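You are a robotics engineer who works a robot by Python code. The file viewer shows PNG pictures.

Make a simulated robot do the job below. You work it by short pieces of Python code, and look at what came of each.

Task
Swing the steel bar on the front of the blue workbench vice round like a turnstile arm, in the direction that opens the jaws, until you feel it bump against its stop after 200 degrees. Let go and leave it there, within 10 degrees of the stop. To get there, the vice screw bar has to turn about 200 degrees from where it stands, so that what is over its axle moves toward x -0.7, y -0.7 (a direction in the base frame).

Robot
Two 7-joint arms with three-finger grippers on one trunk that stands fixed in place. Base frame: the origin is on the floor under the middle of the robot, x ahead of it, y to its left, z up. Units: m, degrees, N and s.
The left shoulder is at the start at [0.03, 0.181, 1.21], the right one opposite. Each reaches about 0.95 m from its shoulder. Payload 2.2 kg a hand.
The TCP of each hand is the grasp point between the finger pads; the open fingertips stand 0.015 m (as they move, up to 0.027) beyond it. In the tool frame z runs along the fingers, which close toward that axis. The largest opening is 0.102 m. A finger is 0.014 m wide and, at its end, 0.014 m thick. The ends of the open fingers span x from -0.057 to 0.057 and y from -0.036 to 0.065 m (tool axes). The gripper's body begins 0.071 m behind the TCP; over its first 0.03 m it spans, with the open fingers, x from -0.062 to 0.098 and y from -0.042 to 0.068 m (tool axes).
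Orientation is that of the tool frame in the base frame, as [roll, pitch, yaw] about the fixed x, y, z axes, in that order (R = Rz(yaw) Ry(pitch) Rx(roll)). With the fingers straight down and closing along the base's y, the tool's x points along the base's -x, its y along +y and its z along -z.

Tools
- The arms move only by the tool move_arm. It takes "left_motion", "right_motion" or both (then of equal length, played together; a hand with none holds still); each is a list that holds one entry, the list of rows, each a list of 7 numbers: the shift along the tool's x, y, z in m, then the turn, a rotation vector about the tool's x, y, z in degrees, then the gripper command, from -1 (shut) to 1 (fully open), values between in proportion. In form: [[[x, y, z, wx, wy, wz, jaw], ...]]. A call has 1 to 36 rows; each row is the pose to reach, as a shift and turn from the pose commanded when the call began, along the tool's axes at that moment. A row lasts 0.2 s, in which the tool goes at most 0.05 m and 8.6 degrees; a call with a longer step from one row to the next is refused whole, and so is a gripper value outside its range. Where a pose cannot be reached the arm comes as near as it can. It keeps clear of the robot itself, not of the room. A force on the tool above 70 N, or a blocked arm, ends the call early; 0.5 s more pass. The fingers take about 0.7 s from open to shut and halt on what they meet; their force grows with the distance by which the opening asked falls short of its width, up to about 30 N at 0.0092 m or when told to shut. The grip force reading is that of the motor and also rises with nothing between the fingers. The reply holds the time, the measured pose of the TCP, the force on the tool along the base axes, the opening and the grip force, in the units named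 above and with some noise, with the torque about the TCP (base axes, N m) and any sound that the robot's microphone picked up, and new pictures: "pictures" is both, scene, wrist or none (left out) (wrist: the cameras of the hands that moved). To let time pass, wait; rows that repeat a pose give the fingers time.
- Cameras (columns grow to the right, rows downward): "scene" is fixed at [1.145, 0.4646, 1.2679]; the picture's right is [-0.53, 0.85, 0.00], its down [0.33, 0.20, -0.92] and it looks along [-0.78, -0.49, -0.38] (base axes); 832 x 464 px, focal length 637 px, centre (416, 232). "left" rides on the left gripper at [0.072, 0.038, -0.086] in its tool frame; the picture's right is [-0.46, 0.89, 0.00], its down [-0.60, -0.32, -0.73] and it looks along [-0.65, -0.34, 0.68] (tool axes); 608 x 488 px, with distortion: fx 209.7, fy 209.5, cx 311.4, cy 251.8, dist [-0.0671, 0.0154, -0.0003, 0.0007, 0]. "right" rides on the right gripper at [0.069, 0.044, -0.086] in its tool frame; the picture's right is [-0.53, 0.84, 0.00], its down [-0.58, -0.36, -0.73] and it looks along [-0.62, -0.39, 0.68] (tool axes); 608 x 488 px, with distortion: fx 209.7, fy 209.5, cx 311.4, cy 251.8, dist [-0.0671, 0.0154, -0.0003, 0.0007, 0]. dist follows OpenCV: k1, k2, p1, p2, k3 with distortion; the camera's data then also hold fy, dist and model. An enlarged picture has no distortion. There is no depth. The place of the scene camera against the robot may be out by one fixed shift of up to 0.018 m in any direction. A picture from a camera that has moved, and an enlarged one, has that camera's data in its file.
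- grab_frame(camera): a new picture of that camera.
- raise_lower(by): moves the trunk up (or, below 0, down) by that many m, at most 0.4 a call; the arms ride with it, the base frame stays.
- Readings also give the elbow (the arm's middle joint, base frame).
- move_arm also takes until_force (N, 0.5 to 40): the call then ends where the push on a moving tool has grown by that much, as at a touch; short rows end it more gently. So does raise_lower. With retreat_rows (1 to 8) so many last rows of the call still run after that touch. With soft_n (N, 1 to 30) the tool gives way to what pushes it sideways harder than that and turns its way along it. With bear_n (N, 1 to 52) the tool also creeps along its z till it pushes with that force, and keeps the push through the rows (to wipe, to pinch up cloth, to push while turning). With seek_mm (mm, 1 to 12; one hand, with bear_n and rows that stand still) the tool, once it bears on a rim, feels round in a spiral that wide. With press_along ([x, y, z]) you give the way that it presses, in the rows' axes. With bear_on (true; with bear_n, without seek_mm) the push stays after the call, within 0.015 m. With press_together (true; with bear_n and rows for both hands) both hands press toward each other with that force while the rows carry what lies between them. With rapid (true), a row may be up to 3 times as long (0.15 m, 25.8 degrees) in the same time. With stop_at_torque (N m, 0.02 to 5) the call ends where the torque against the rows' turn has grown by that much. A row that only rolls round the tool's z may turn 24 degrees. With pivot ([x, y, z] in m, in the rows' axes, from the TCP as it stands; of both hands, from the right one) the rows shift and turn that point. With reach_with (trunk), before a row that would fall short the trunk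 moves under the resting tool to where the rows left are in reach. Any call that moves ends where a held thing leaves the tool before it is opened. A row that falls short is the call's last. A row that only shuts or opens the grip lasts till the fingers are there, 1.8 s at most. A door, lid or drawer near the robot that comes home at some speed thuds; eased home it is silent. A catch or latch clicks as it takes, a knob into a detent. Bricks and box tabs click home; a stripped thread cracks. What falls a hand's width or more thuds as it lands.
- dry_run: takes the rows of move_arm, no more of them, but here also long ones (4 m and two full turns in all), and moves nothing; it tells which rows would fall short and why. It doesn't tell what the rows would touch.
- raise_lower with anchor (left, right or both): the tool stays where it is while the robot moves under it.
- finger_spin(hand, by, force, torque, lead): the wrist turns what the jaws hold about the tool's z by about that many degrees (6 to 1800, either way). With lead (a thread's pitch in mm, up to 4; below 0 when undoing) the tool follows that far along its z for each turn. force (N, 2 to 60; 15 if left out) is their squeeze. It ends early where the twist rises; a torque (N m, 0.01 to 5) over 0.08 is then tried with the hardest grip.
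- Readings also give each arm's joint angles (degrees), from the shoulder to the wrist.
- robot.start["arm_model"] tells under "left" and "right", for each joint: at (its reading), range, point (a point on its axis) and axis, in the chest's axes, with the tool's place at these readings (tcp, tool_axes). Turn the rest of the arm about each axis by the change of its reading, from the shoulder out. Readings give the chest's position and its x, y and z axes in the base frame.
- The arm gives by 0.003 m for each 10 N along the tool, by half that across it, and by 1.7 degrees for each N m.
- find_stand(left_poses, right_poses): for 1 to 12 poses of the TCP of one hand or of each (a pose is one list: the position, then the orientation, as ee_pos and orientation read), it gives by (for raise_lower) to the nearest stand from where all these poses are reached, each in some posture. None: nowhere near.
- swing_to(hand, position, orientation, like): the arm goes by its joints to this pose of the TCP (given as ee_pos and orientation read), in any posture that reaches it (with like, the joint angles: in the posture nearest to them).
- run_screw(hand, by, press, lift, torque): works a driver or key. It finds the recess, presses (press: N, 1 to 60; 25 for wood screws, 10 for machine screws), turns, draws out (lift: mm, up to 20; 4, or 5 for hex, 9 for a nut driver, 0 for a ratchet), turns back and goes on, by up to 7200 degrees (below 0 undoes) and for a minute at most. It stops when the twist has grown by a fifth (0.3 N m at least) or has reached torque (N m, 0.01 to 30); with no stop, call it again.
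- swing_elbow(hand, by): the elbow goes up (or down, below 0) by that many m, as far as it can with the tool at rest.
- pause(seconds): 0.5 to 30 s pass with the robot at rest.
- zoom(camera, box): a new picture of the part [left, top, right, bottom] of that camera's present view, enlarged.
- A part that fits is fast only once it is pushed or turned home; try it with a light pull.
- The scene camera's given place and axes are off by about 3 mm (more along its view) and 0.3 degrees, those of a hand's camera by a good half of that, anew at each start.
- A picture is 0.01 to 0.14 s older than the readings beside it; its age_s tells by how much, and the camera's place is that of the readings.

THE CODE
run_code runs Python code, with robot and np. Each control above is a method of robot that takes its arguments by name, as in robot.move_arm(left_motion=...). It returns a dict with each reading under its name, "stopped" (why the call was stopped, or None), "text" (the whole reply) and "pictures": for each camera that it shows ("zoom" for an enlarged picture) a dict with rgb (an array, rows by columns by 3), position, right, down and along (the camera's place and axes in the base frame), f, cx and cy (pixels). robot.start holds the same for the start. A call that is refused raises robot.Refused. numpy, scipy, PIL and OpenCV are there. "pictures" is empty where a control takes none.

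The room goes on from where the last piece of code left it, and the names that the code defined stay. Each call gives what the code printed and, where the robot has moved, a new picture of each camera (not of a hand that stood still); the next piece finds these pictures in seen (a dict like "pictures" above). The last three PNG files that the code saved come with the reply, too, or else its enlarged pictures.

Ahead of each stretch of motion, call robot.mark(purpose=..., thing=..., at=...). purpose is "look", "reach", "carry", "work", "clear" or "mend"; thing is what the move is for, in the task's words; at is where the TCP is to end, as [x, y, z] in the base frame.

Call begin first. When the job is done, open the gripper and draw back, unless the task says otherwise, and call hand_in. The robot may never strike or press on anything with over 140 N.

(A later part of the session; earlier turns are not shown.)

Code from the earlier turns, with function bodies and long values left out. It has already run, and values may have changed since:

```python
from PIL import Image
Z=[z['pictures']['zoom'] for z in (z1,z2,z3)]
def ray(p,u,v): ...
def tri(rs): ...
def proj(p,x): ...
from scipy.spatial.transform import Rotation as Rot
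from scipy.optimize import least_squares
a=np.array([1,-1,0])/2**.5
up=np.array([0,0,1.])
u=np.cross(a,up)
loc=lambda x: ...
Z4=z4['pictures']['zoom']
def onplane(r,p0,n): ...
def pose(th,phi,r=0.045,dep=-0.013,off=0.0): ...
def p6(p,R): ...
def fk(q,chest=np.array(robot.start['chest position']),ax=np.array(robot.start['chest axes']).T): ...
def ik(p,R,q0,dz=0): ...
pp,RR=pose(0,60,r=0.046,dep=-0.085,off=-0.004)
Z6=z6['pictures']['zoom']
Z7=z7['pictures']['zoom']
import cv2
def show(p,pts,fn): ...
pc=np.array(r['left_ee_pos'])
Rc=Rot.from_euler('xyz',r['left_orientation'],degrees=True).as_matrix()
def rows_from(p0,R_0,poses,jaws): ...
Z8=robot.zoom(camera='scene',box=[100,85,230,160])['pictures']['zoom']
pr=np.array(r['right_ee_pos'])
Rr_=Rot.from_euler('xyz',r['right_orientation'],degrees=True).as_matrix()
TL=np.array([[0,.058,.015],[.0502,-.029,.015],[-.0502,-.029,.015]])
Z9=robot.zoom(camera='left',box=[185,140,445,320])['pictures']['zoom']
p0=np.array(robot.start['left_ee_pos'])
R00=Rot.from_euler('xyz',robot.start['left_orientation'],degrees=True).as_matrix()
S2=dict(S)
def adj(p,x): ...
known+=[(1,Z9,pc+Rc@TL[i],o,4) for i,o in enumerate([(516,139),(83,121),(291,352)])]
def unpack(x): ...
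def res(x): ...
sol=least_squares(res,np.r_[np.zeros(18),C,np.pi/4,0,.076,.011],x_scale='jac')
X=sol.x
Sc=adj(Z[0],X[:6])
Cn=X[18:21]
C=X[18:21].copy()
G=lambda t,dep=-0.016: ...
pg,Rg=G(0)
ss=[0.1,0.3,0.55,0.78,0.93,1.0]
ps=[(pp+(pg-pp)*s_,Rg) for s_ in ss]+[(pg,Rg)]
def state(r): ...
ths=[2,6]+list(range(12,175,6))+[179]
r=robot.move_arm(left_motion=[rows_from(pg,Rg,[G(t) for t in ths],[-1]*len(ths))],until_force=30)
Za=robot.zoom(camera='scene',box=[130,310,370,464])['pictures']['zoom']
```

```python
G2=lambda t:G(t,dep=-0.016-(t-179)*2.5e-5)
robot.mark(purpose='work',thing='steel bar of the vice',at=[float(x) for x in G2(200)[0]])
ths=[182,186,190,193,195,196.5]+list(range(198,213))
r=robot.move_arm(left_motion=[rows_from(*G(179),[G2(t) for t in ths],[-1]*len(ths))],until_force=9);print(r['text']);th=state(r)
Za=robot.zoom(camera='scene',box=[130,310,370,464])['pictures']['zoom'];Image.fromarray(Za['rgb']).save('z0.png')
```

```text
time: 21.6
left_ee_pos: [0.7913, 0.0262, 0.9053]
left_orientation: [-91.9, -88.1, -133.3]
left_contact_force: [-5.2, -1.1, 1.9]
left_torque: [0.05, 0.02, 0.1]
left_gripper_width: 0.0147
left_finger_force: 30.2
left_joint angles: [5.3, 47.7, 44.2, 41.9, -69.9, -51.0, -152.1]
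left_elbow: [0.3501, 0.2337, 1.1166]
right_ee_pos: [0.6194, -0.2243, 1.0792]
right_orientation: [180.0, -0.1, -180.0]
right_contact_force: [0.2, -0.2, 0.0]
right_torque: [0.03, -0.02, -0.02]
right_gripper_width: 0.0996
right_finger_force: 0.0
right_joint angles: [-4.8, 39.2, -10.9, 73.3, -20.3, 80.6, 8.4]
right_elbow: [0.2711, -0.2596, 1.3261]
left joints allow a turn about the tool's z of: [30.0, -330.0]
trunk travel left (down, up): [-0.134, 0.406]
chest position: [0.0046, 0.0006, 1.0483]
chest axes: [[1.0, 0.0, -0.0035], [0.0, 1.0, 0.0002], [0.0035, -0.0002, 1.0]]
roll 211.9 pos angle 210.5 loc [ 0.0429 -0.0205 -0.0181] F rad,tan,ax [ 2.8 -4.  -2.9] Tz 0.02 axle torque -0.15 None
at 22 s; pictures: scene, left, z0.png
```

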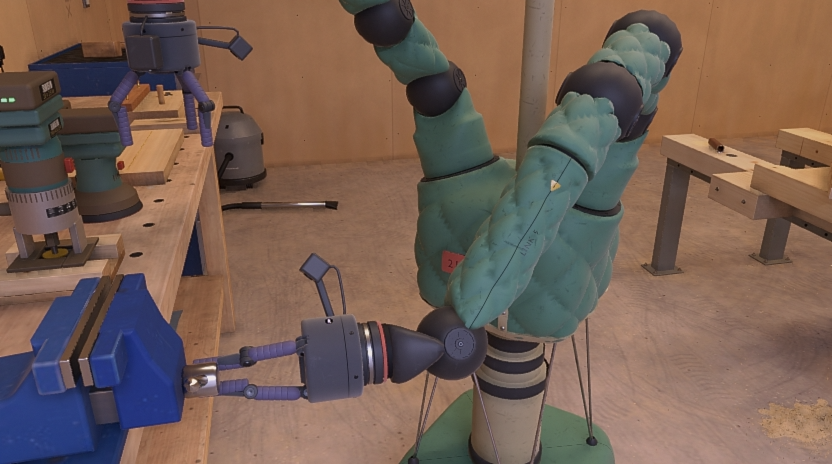

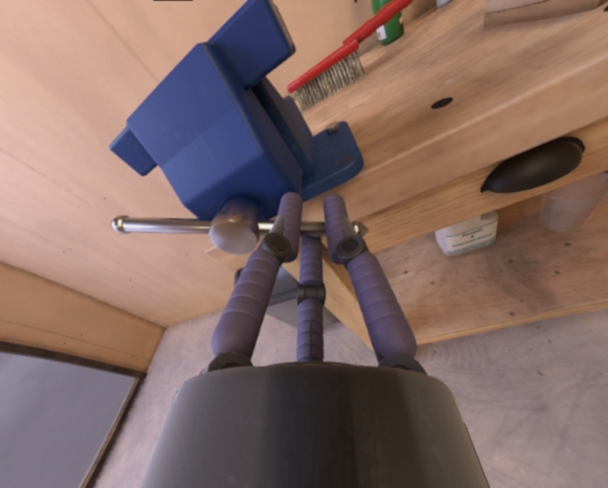

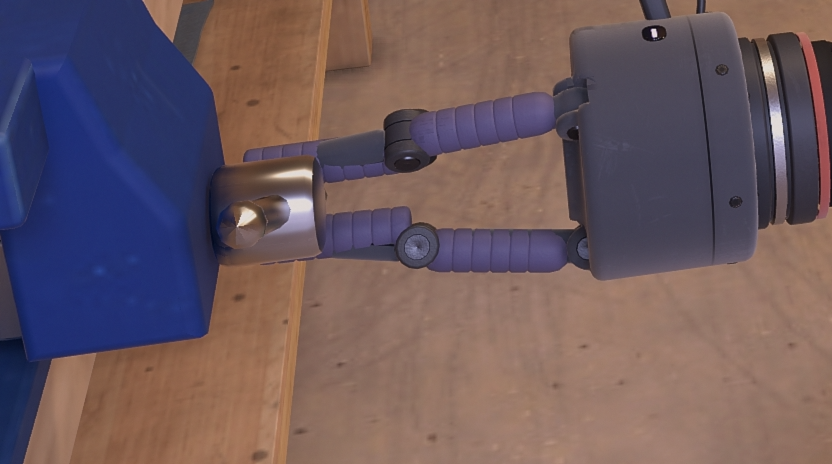

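```python
Zb=robot.zoom(camera='scene',box=[130,335,270,425])['pictures']['zoom'];Image.fromarray(Zb['rgb']).save('z0.png')
Sa=adj(Za,X[:6])
for t in (179,195,200,205,208,210,212,215):
    x=C+Rot.from_rotvec(a*np.radians(t)).apply(u*0.0757)-a*0.004
    print(t,np.round(proj(Sa,x),1),np.round(proj(adj(Zb,X[:6]),x),1))
ths=list(range(214,236,2))
print(robot.dry_run(left_motion=[rows_from(*G2(212),[G2(t) for t in ths],[-1]*len(ths))])['text'])
```

```text
179 [263.2 379.6] [412.3 520.6]
195 [253.5 308.2] [395.7 398.6]
200 [251.  283.5] [391.3 356.3]
205 [248.7 258.1] [387.4 312.8]
208 [247.4 242.7] [385.2 286.4]
210 [246.7 232.3] [383.9 268.6]
212 [245.9 221.9] [382.7 250.9]
215 [245.  206.4] [381.1 224.2]
every row is in reach
at 22 s; pictures: scene, z0.png
```

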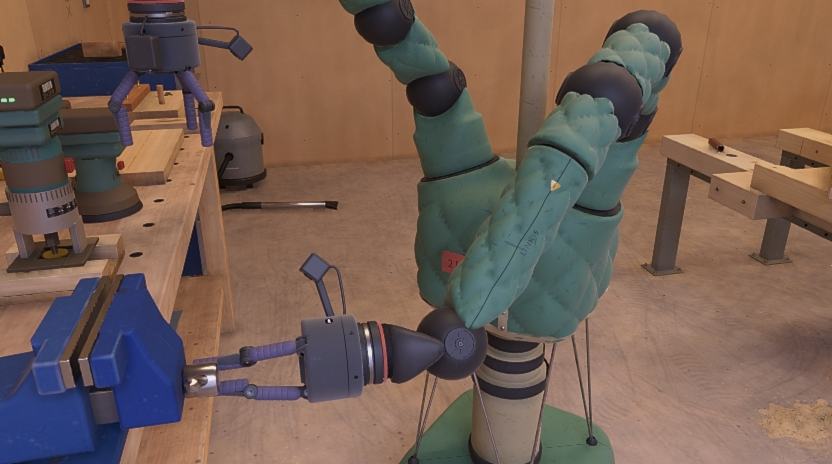

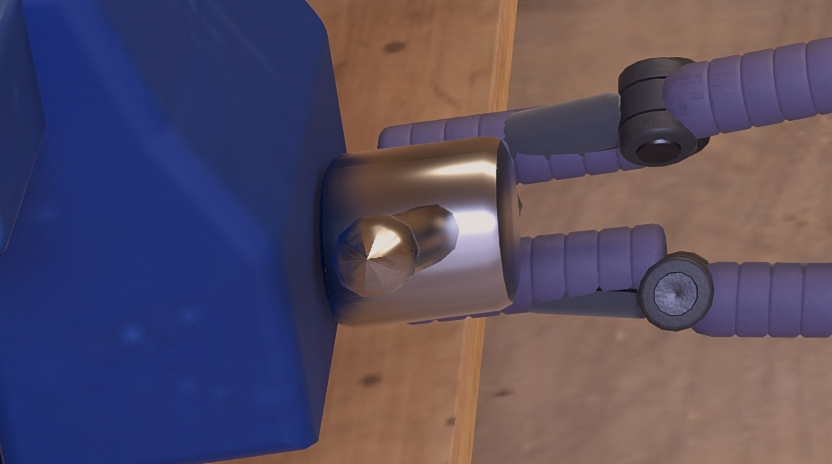

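```python
robot.mark(purpose='work',thing='steel bar of the vice',at=[float(x) for x in G2(222)[0]])
ths=list(range(213,227))
r=robot.move_arm(left_motion=[rows_from(*G2(212),[G2(t) for t in ths],[-1]*len(ths))],until_force=5);print(r['text']);th=state(r)
Za=robot.zoom(camera='scene',box=[130,310,370,464])['pictures']['zoom'];Image.fromarray(Za['rgb']).save('z0.png')
for t in range(212,230,2):
    x=C+Rot.from_rotvec(a*np.radians(t)).apply(u*0.0757)-a*0.0035
    print(t,np.round(proj(Sa,x),1))
```

```text
time: 24.7
left_ee_pos: [0.7954, 0.0312, 0.8951]
left_orientation: [-90.2, -73.8, -135.2]
left_contact_force: [-7.2, -0.3, 1.6]
left_torque: [0.17, 0.01, 0.0]
left_gripper_width: 0.0147
left_finger_force: 30.0
left_joint angles: [6.0, 49.4, 45.3, 37.9, -71.5, -51.1, -164.7]
left_elbow: [0.3544, 0.2367, 1.1005]
right_ee_pos: [0.6194, -0.2246, 1.0791]
right_orientation: [180.0, -0.1, -180.0]
right_contact_force: [-0.1, -0.8, -0.3]
right_torque: [0.04, 0.03, 0.01]
right_gripper_width: 0.0996
right_finger_force: 0.0
right_joint angles: [-4.8, 39.3, -10.9, 73.2, -20.3, 80.7, 8.4]
right_elbow: [0.2711, -0.2596, 1.3261]
left joints allow a turn about the tool's z of: [10.0, -340.0]
trunk travel left (down, up): [-0.134, 0.406]
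chest position: [0.0042, 0.0005, 1.0483]
chest axes: [[1.0, 0.0, -0.0032], [0.0, 1.0, 0.0003], [0.0032, -0.0003, 1.0]]
roll 226.2 pos angle 225.1 loc [ 0.0365 -0.0307 -0.0187] F rad,tan,ax [ 2.5 -4.9 -4.9] Tz 0.11 axle torque -0.11 None
212 [243.9 222.2]
214 [243.3 211.8]
216 [242.7 201.4]
218 [242.1 191.1]
220 [241.6 180.8]
222 [241.2 170.6]
224 [240.8 160.5]
226 [240.4 150.4]
228 [240.2 140.5]
at 25 s; pictures: scene, left, z0.png
```

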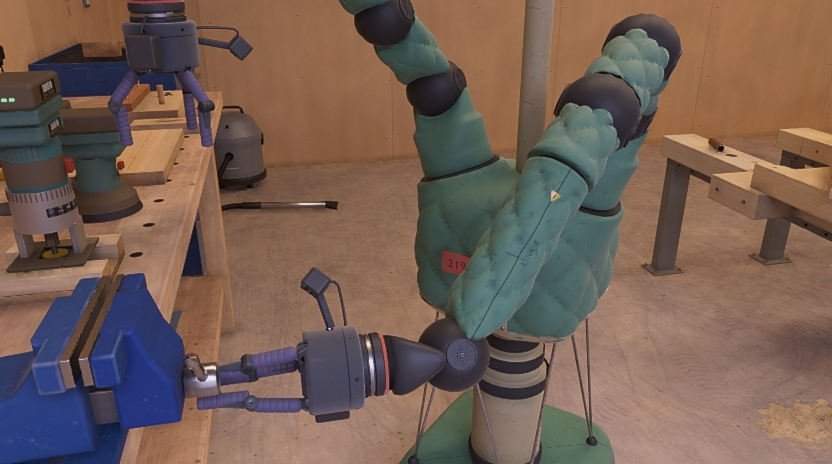

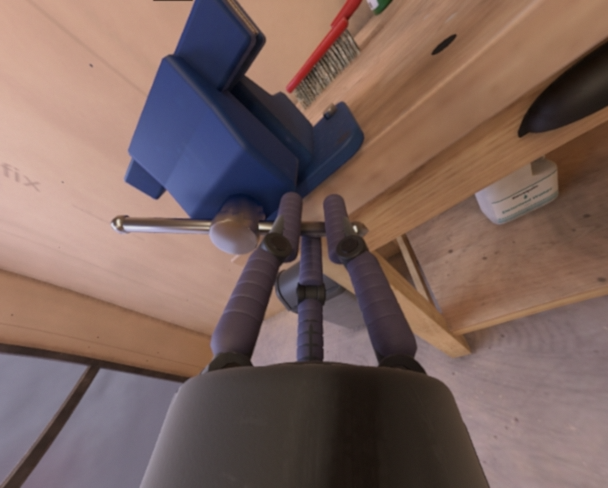

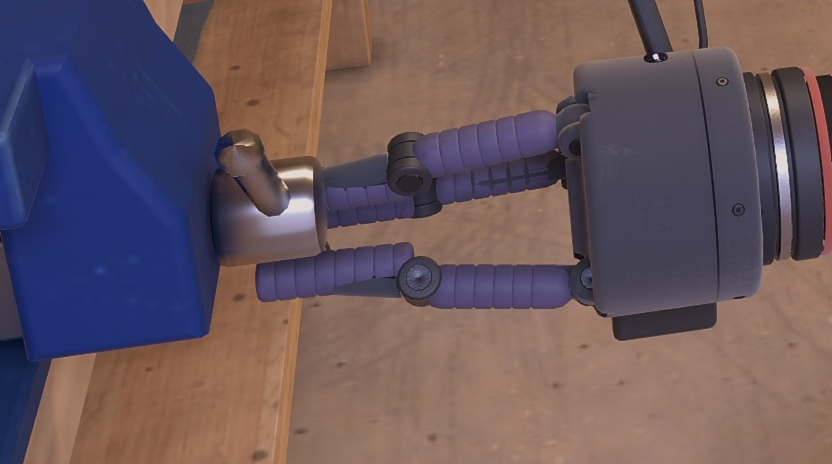

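```python
def reg(p1,p2,poly):
    g1=cv2.GaussianBlur(p1['rgb'].astype(np.float32).mean(2),(0,0),1.2);g2=cv2.GaussianBlur(p2['rgb'].astype(np.float32).mean(2),(0,0),1.2)
    from scipy.ndimage import map_coordinates
    m=np.zeros(g1.shape,np.uint8);cv2.fillPoly(m,[np.array(poly)],1);ys,xs=np.nonzero(m)
    x0=onplane(ray(adj(p1,X[:6]),xs.mean(),ys.mean()),C-0.034*u,u)
    J=(np.array(proj(adj(p1,X[:6]),x0-a*.001))-proj(adj(p1,X[:6]),x0))
    ds=np.arange(-1,7,0.01);sc=[np.corrcoef(g1[ys,xs],map_coordinates(g2,[ys+J[1]*d,xs+J[0]*d],order=1))[0,1] for d in ds]
    return round(float(ds[np.argmax(sc)]),2),round(max(sc),3)
def edge(p,rows,x0,x1):
    im=p['rgb'].astype(float);g=im[...,0]-im[...,2];o=[]
    for y in rows:
        s_=g[y,x0:x1];k=np.argmax(np.diff(cv2.GaussianBlur(s_[None],(0,0),1)[0]));lo_=s_[k-7:k-4].mean();hi_=s_[k+5:k+8].mean()
        o.append(x0+k-4+np.sum((hi_-s_[k-4:k+5])/(hi_-lo_)))
    return np.mean(o)
for i in range(3):
    N0=robot.zoom(camera='scene',box=[130,315,270,455])['pictures']['zoom']
    Nb=robot.zoom(camera='scene',box=[130,335,270,425])['pictures']['zoom']
    print('0->226',reg(Z[0],N0,[(150,60),(200,60),(320,220),(325,340),(150,365),(125,250)]),'212->226',reg(Zb,Nb,[(10,10),(130,10),(295,240),(300,420),(10,450)]),
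      'edge px',edge(N0,range(15,70),260,380)-edge(Z[0],range(15,70),260,380),(edge(Nb,range(40,140),305,365)-edge(Zb,range(40,140),305,365))*N0['f']/Nb['f'])
N4=robot.zoom(camera='scene',box=[0,250,300,464])['pictures']['zoom']
Image.fromarray(np.vstack([Z4['rgb'],N4['rgb']])).save('z0.png')
Nl=robot.zoom(camera='left',box=[100,0,400,280])['pictures']['zoom'];Image.fromarray(Nl['rgb']).save('z1.png')
```

```text
code14:12: RuntimeWarning: Mean of empty slice.
  s_=g[y,x0:x1];k=np.argmax(np.diff(cv2.GaussianBlur(s_[None],(0,0),1)[0]));lo_=s_[k-7:k-4].mean();hi_=s_[k+5:k+8].mean()
numpy/_core/_methods.py:144: RuntimeWarning: invalid value encountered in scalar divide
  ret = ret.dtype.type(ret / rcount)
0->226 (3.86, np.float64(0.982)) 212->226 (0.28, np.float64(0.981)) edge px 14.952595694755871 nan
0->226 (3.87, np.float64(0.982)) 212->226 (0.28, np.float64(0.98)) edge px 14.763281055914206 nan
0->226 (3.87, np.float64(0.982)) 212->226 (0.28, np.float64(0.981)) edge px 15.24239940274009 nan
at 25 s; pictures: z0.png, z1.png
```

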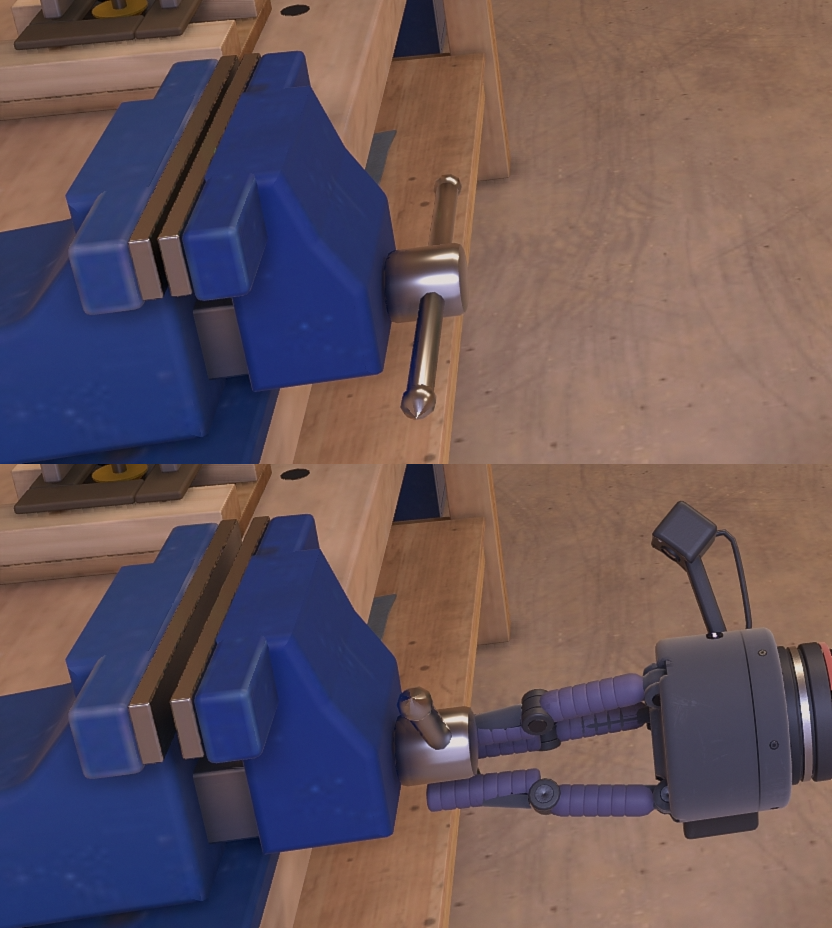

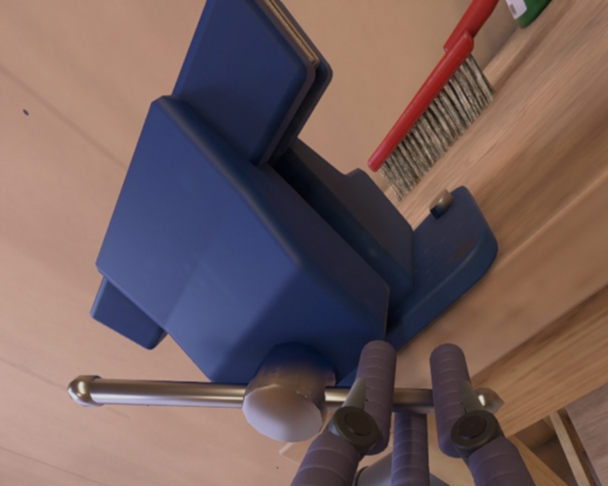

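```python
from scipy.ndimage import map_coordinates,gaussian_filter
def reg2(p1,p2,poly,sig=2.0,dirn=(1,-0.09)):
    g1=[gaussian_filter(p1['rgb'][...,c].astype(float),sig) for c in range(3)];g2=[gaussian_filter(p2['rgb'][...,c].astype(float),sig) for c in range(3)]
    m=np.zeros(g1[0].shape,np.uint8);cv2.fillPoly(m,[np.round(np.array(poly)).astype(np.int32)],1);ys,xs=np.nonzero(m)
    def f(d):
        o=[]
        for c in range(3):
            b=map_coordinates(g2[c],[ys+dirn[1]*d[0],xs+dirn[0]*d[0]],order=3);Am=np.c_[b,np.ones_like(b)]
            o.append(g1[c][ys,xs]-Am@np.linalg.lstsq(Am,g1[c][ys,xs],rcond=None)[0])
        return np.concatenate(o)
    d0=min(range(-2,18,2),key=lambda d:(f([d])**2).sum())
    return least_squares(f,[d0+.1],diff_step=None).x[0]*Z[0]['f']/p1['f']
def conv(poly,p,q):return [((x-p['cx'])*q['f']/p['f']+q['cx'],(y-p['cy'])*q['f']/p['f']+q['cy']) for x,y in poly]
regs={'edge up':[(315,35),(345,35),(358,135),(328,135)],'edge low':[(320,345),(348,345),(335,430),(305,430)],'static':[(490,370),(465,370),(460,450),(488,450)],'static2':[(495,10),(530,10),(525,90),(490,90)]}
for k,pl in regs.items():
    d1=reg2(Z[0],N0,conv(pl,Zb,Z[0]) if 'static' in k else [(x-15,y) for x,y in conv(pl,Zb,Z[0])]);d2=reg2(Zb,Nb,pl);print(k,round(d1,3),round(d2,3),round(d1/d2,1))
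Image.fromarray(np.vstack([Zb['rgb'],Nb['rgb']])).save('z0.png')
for t in (211,212,225,226,227):
    print(t,np.round(proj(adj(Zb,X[:6]),C+Rot.from_rotvec(a*np.radians(t)).apply(u*0.082)-a*0.0035),1))
```

```text
edge up 14.16 0.584 24.2
edge low 14.941 0.898 16.6
static 0.366 0.342 1.1
static2 0.04 0.001 50.8
211 [373.9 263.5]
212 [373.2 253.7]
225 [367.  128.5]
226 [366.8 119.1]
227 [366.5 109.8]
at 25 s; pictures: z0.png
```

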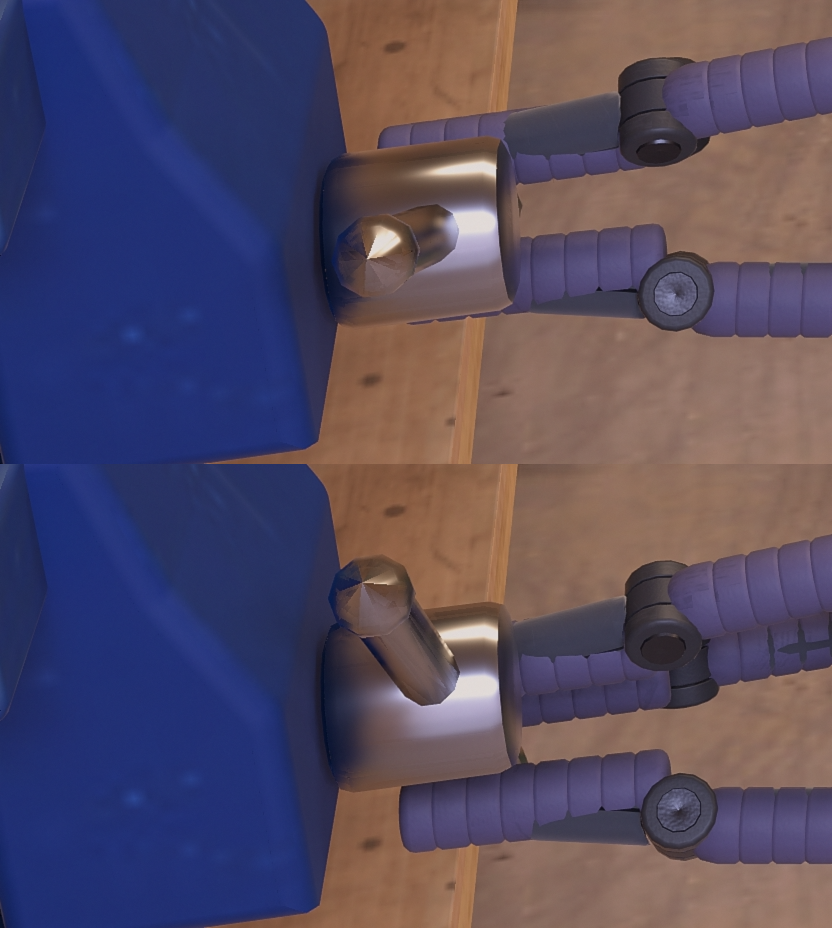

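```python
pe,Re=G(200,dep=-0.0175)
robot.mark(purpose='mend',thing='steel bar of the vice',at=[float(x) for x in pe])
ths=[224,220,215,210,205,202,200]
r=robot.move_arm(left_motion=[rows_from(*G2(226),[G(t,dep=-0.0175) for t in ths],[-1]*len(ths))],until_force=15);print(r['text']);th=state(r)
Nb=robot.zoom(camera='scene',box=[130,335,270,425])['pictures']['zoom']
show(adj(Nb,X[:6]),[C+Rot.from_rotvec(a*np.radians(t)).apply(u*0.082)-a*0.003 for t in (190,195,200,205,210)],'z0.png')
```

```text
time: 26.6
left_ee_pos: [0.789, 0.0251, 0.915]
left_orientation: [90.2, -80.2, 44.5]
left_contact_force: [-2.8, -0.3, 0.1]
left_torque: [0.07, -0.12, 0.03]
left_gripper_width: 0.0147
left_finger_force: 29.7
left_joint angles: [4.8, 46.6, 43.0, 44.7, -68.9, -50.9, -141.3]
left_elbow: [0.3525, 0.2373, 1.1288]
right_ee_pos: [0.6194, -0.2244, 1.0792]
right_orientation: [180.0, -0.1, -180.0]
right_contact_force: [-0.2, 0.0, -0.8]
right_torque: [0.01, -0.03, -0.03]
right_gripper_width: 0.0996
right_finger_force: 0.0
right_joint angles: [-4.8, 39.2, -10.9, 73.3, -20.3, 80.6, 8.4]
right_elbow: [0.2711, -0.2596, 1.3261]
left joints allow a turn about the tool's z of: [50.0, -320.0]
trunk travel left (down, up): [-0.134, 0.406]
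chest position: [0.0046, 0.0005, 1.0483]
chest axes: [[1.0, 0.0, -0.0036], [0.0, 1.0, 0.0003], [0.0036, -0.0003, 1.0]]
roll 200.2 pos angle 198.4 loc [ 0.0453 -0.0108 -0.0189] F rad,tan,ax [ 2.  -0.9 -1.8] Tz 0.13 axle torque 0.11 None
[389.2 460.7] [383.9 416.2] [379.1 369.8] [374.8 322.1] [371.  273.7]
at 27 s; pictures: scene, left, z0.png
```

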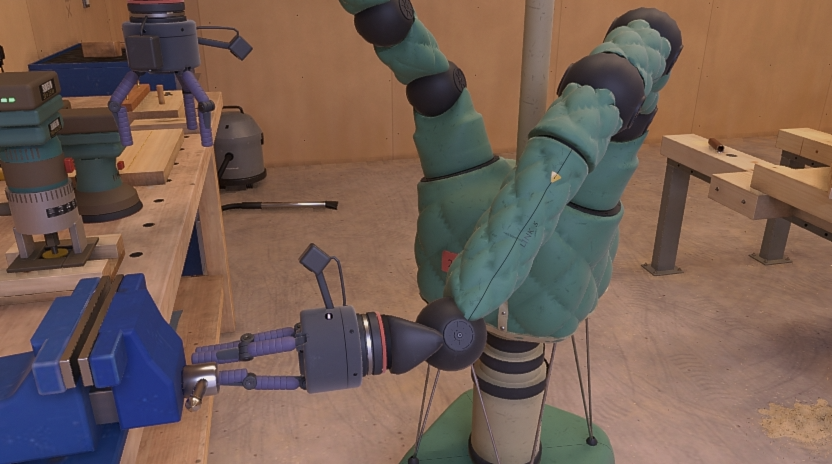

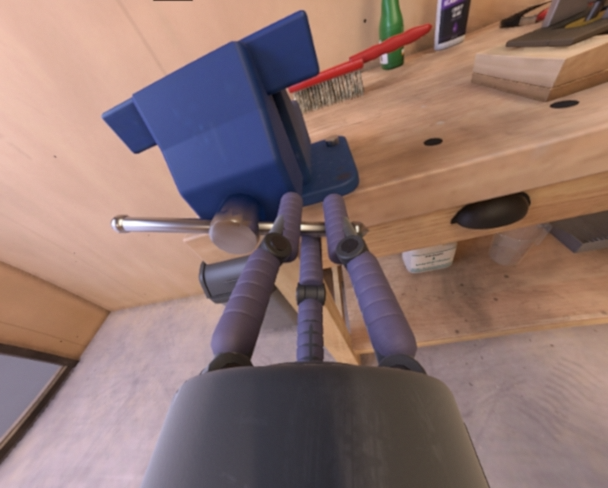

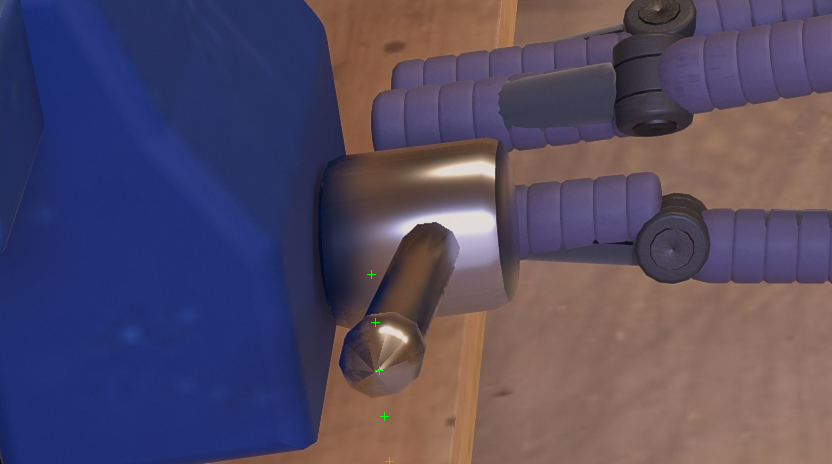

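```python
pf=pe-a*0.13
robot.mark(purpose='clear',thing='steel bar of the vice',at=[float(x) for x in pf])
ds=[0,0.008,0.025,0.05,0.08,0.105,0.122,0.13]
r=robot.move_arm(left_motion=[rows_from(pe,Re,[(pe-a*d,Re) for d in ds],[-0.2,-0.2,-0.2,-0.2,1,1,1,1])]);print(r['text'])
Nb=robot.zoom(camera='scene',box=[130,335,270,425])['pictures']['zoom']
show(adj(Nb,X[:6]),[C+Rot.from_rotvec(a*np.radians(t)).apply(u*0.082)-a*0.003 for t in (190,195,200,205,210)],'z0.png')
```

```text
time: 29.5
left_ee_pos: [0.6978, 0.1155, 0.9151]
left_orientation: [91.4, -80.1, 43.5]
left_contact_force: [0.2, 0.0, -0.1]
left_torque: [0.0, 0.0, -0.01]
left_gripper_width: 0.0999
left_finger_force: 0.0
left_joint angles: [15.1, 27.4, 53.4, 61.0, -73.4, -59.6, -146.9]
left_elbow: [0.2972, 0.3013, 1.1723]
right_ee_pos: [0.6199, -0.224, 1.0789]
right_orientation: [180.0, -0.1, -180.0]
right_contact_force: [0.5, -0.3, 0.2]
right_torque: [-0.02, 0.0, -0.01]
right_gripper_width: 0.0996
right_finger_force: 0.1
right_joint angles: [-4.8, 39.3, -10.9, 73.2, -20.3, 80.7, 8.4]
right_elbow: [0.2711, -0.2596, 1.3261]
left joints allow a turn about the tool's z of: [30.0, -320.0]
trunk travel left (down, up): [-0.134, 0.406]
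chest position: [0.0048, 0.0009, 1.0483]
chest axes: [[1.0, 0.0, -0.0037], [0.0, 1.0, -0.0001], [0.0037, 0.0001, 1.0]]
[389.2 460.7] [383.9 416.2] [379.1 369.8] [374.8 322.1] [371.  273.7]
at 30 s; pictures: scene, left, z0.png
```

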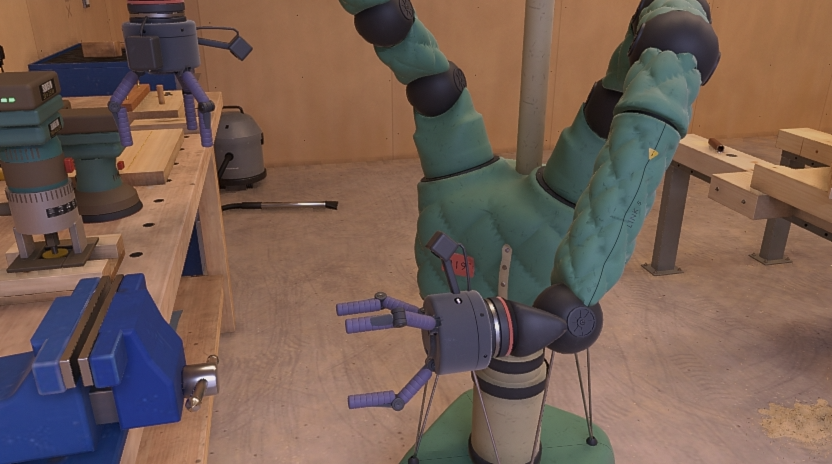

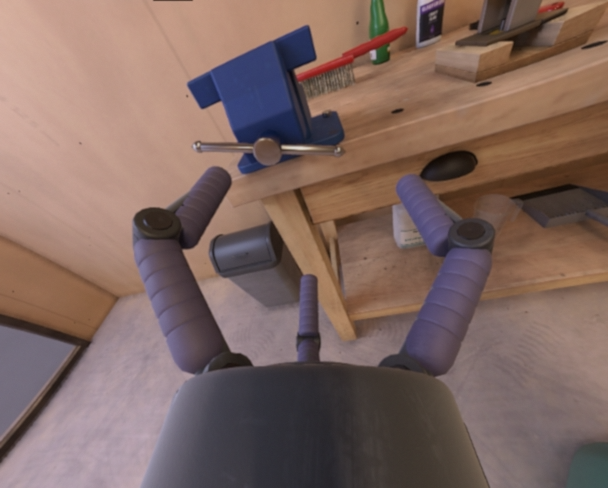

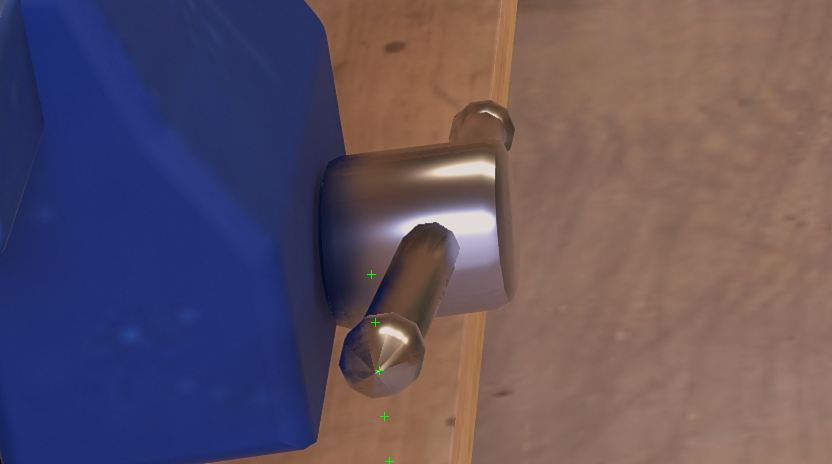

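Request:
hand_in()

```text
Handed in.
```

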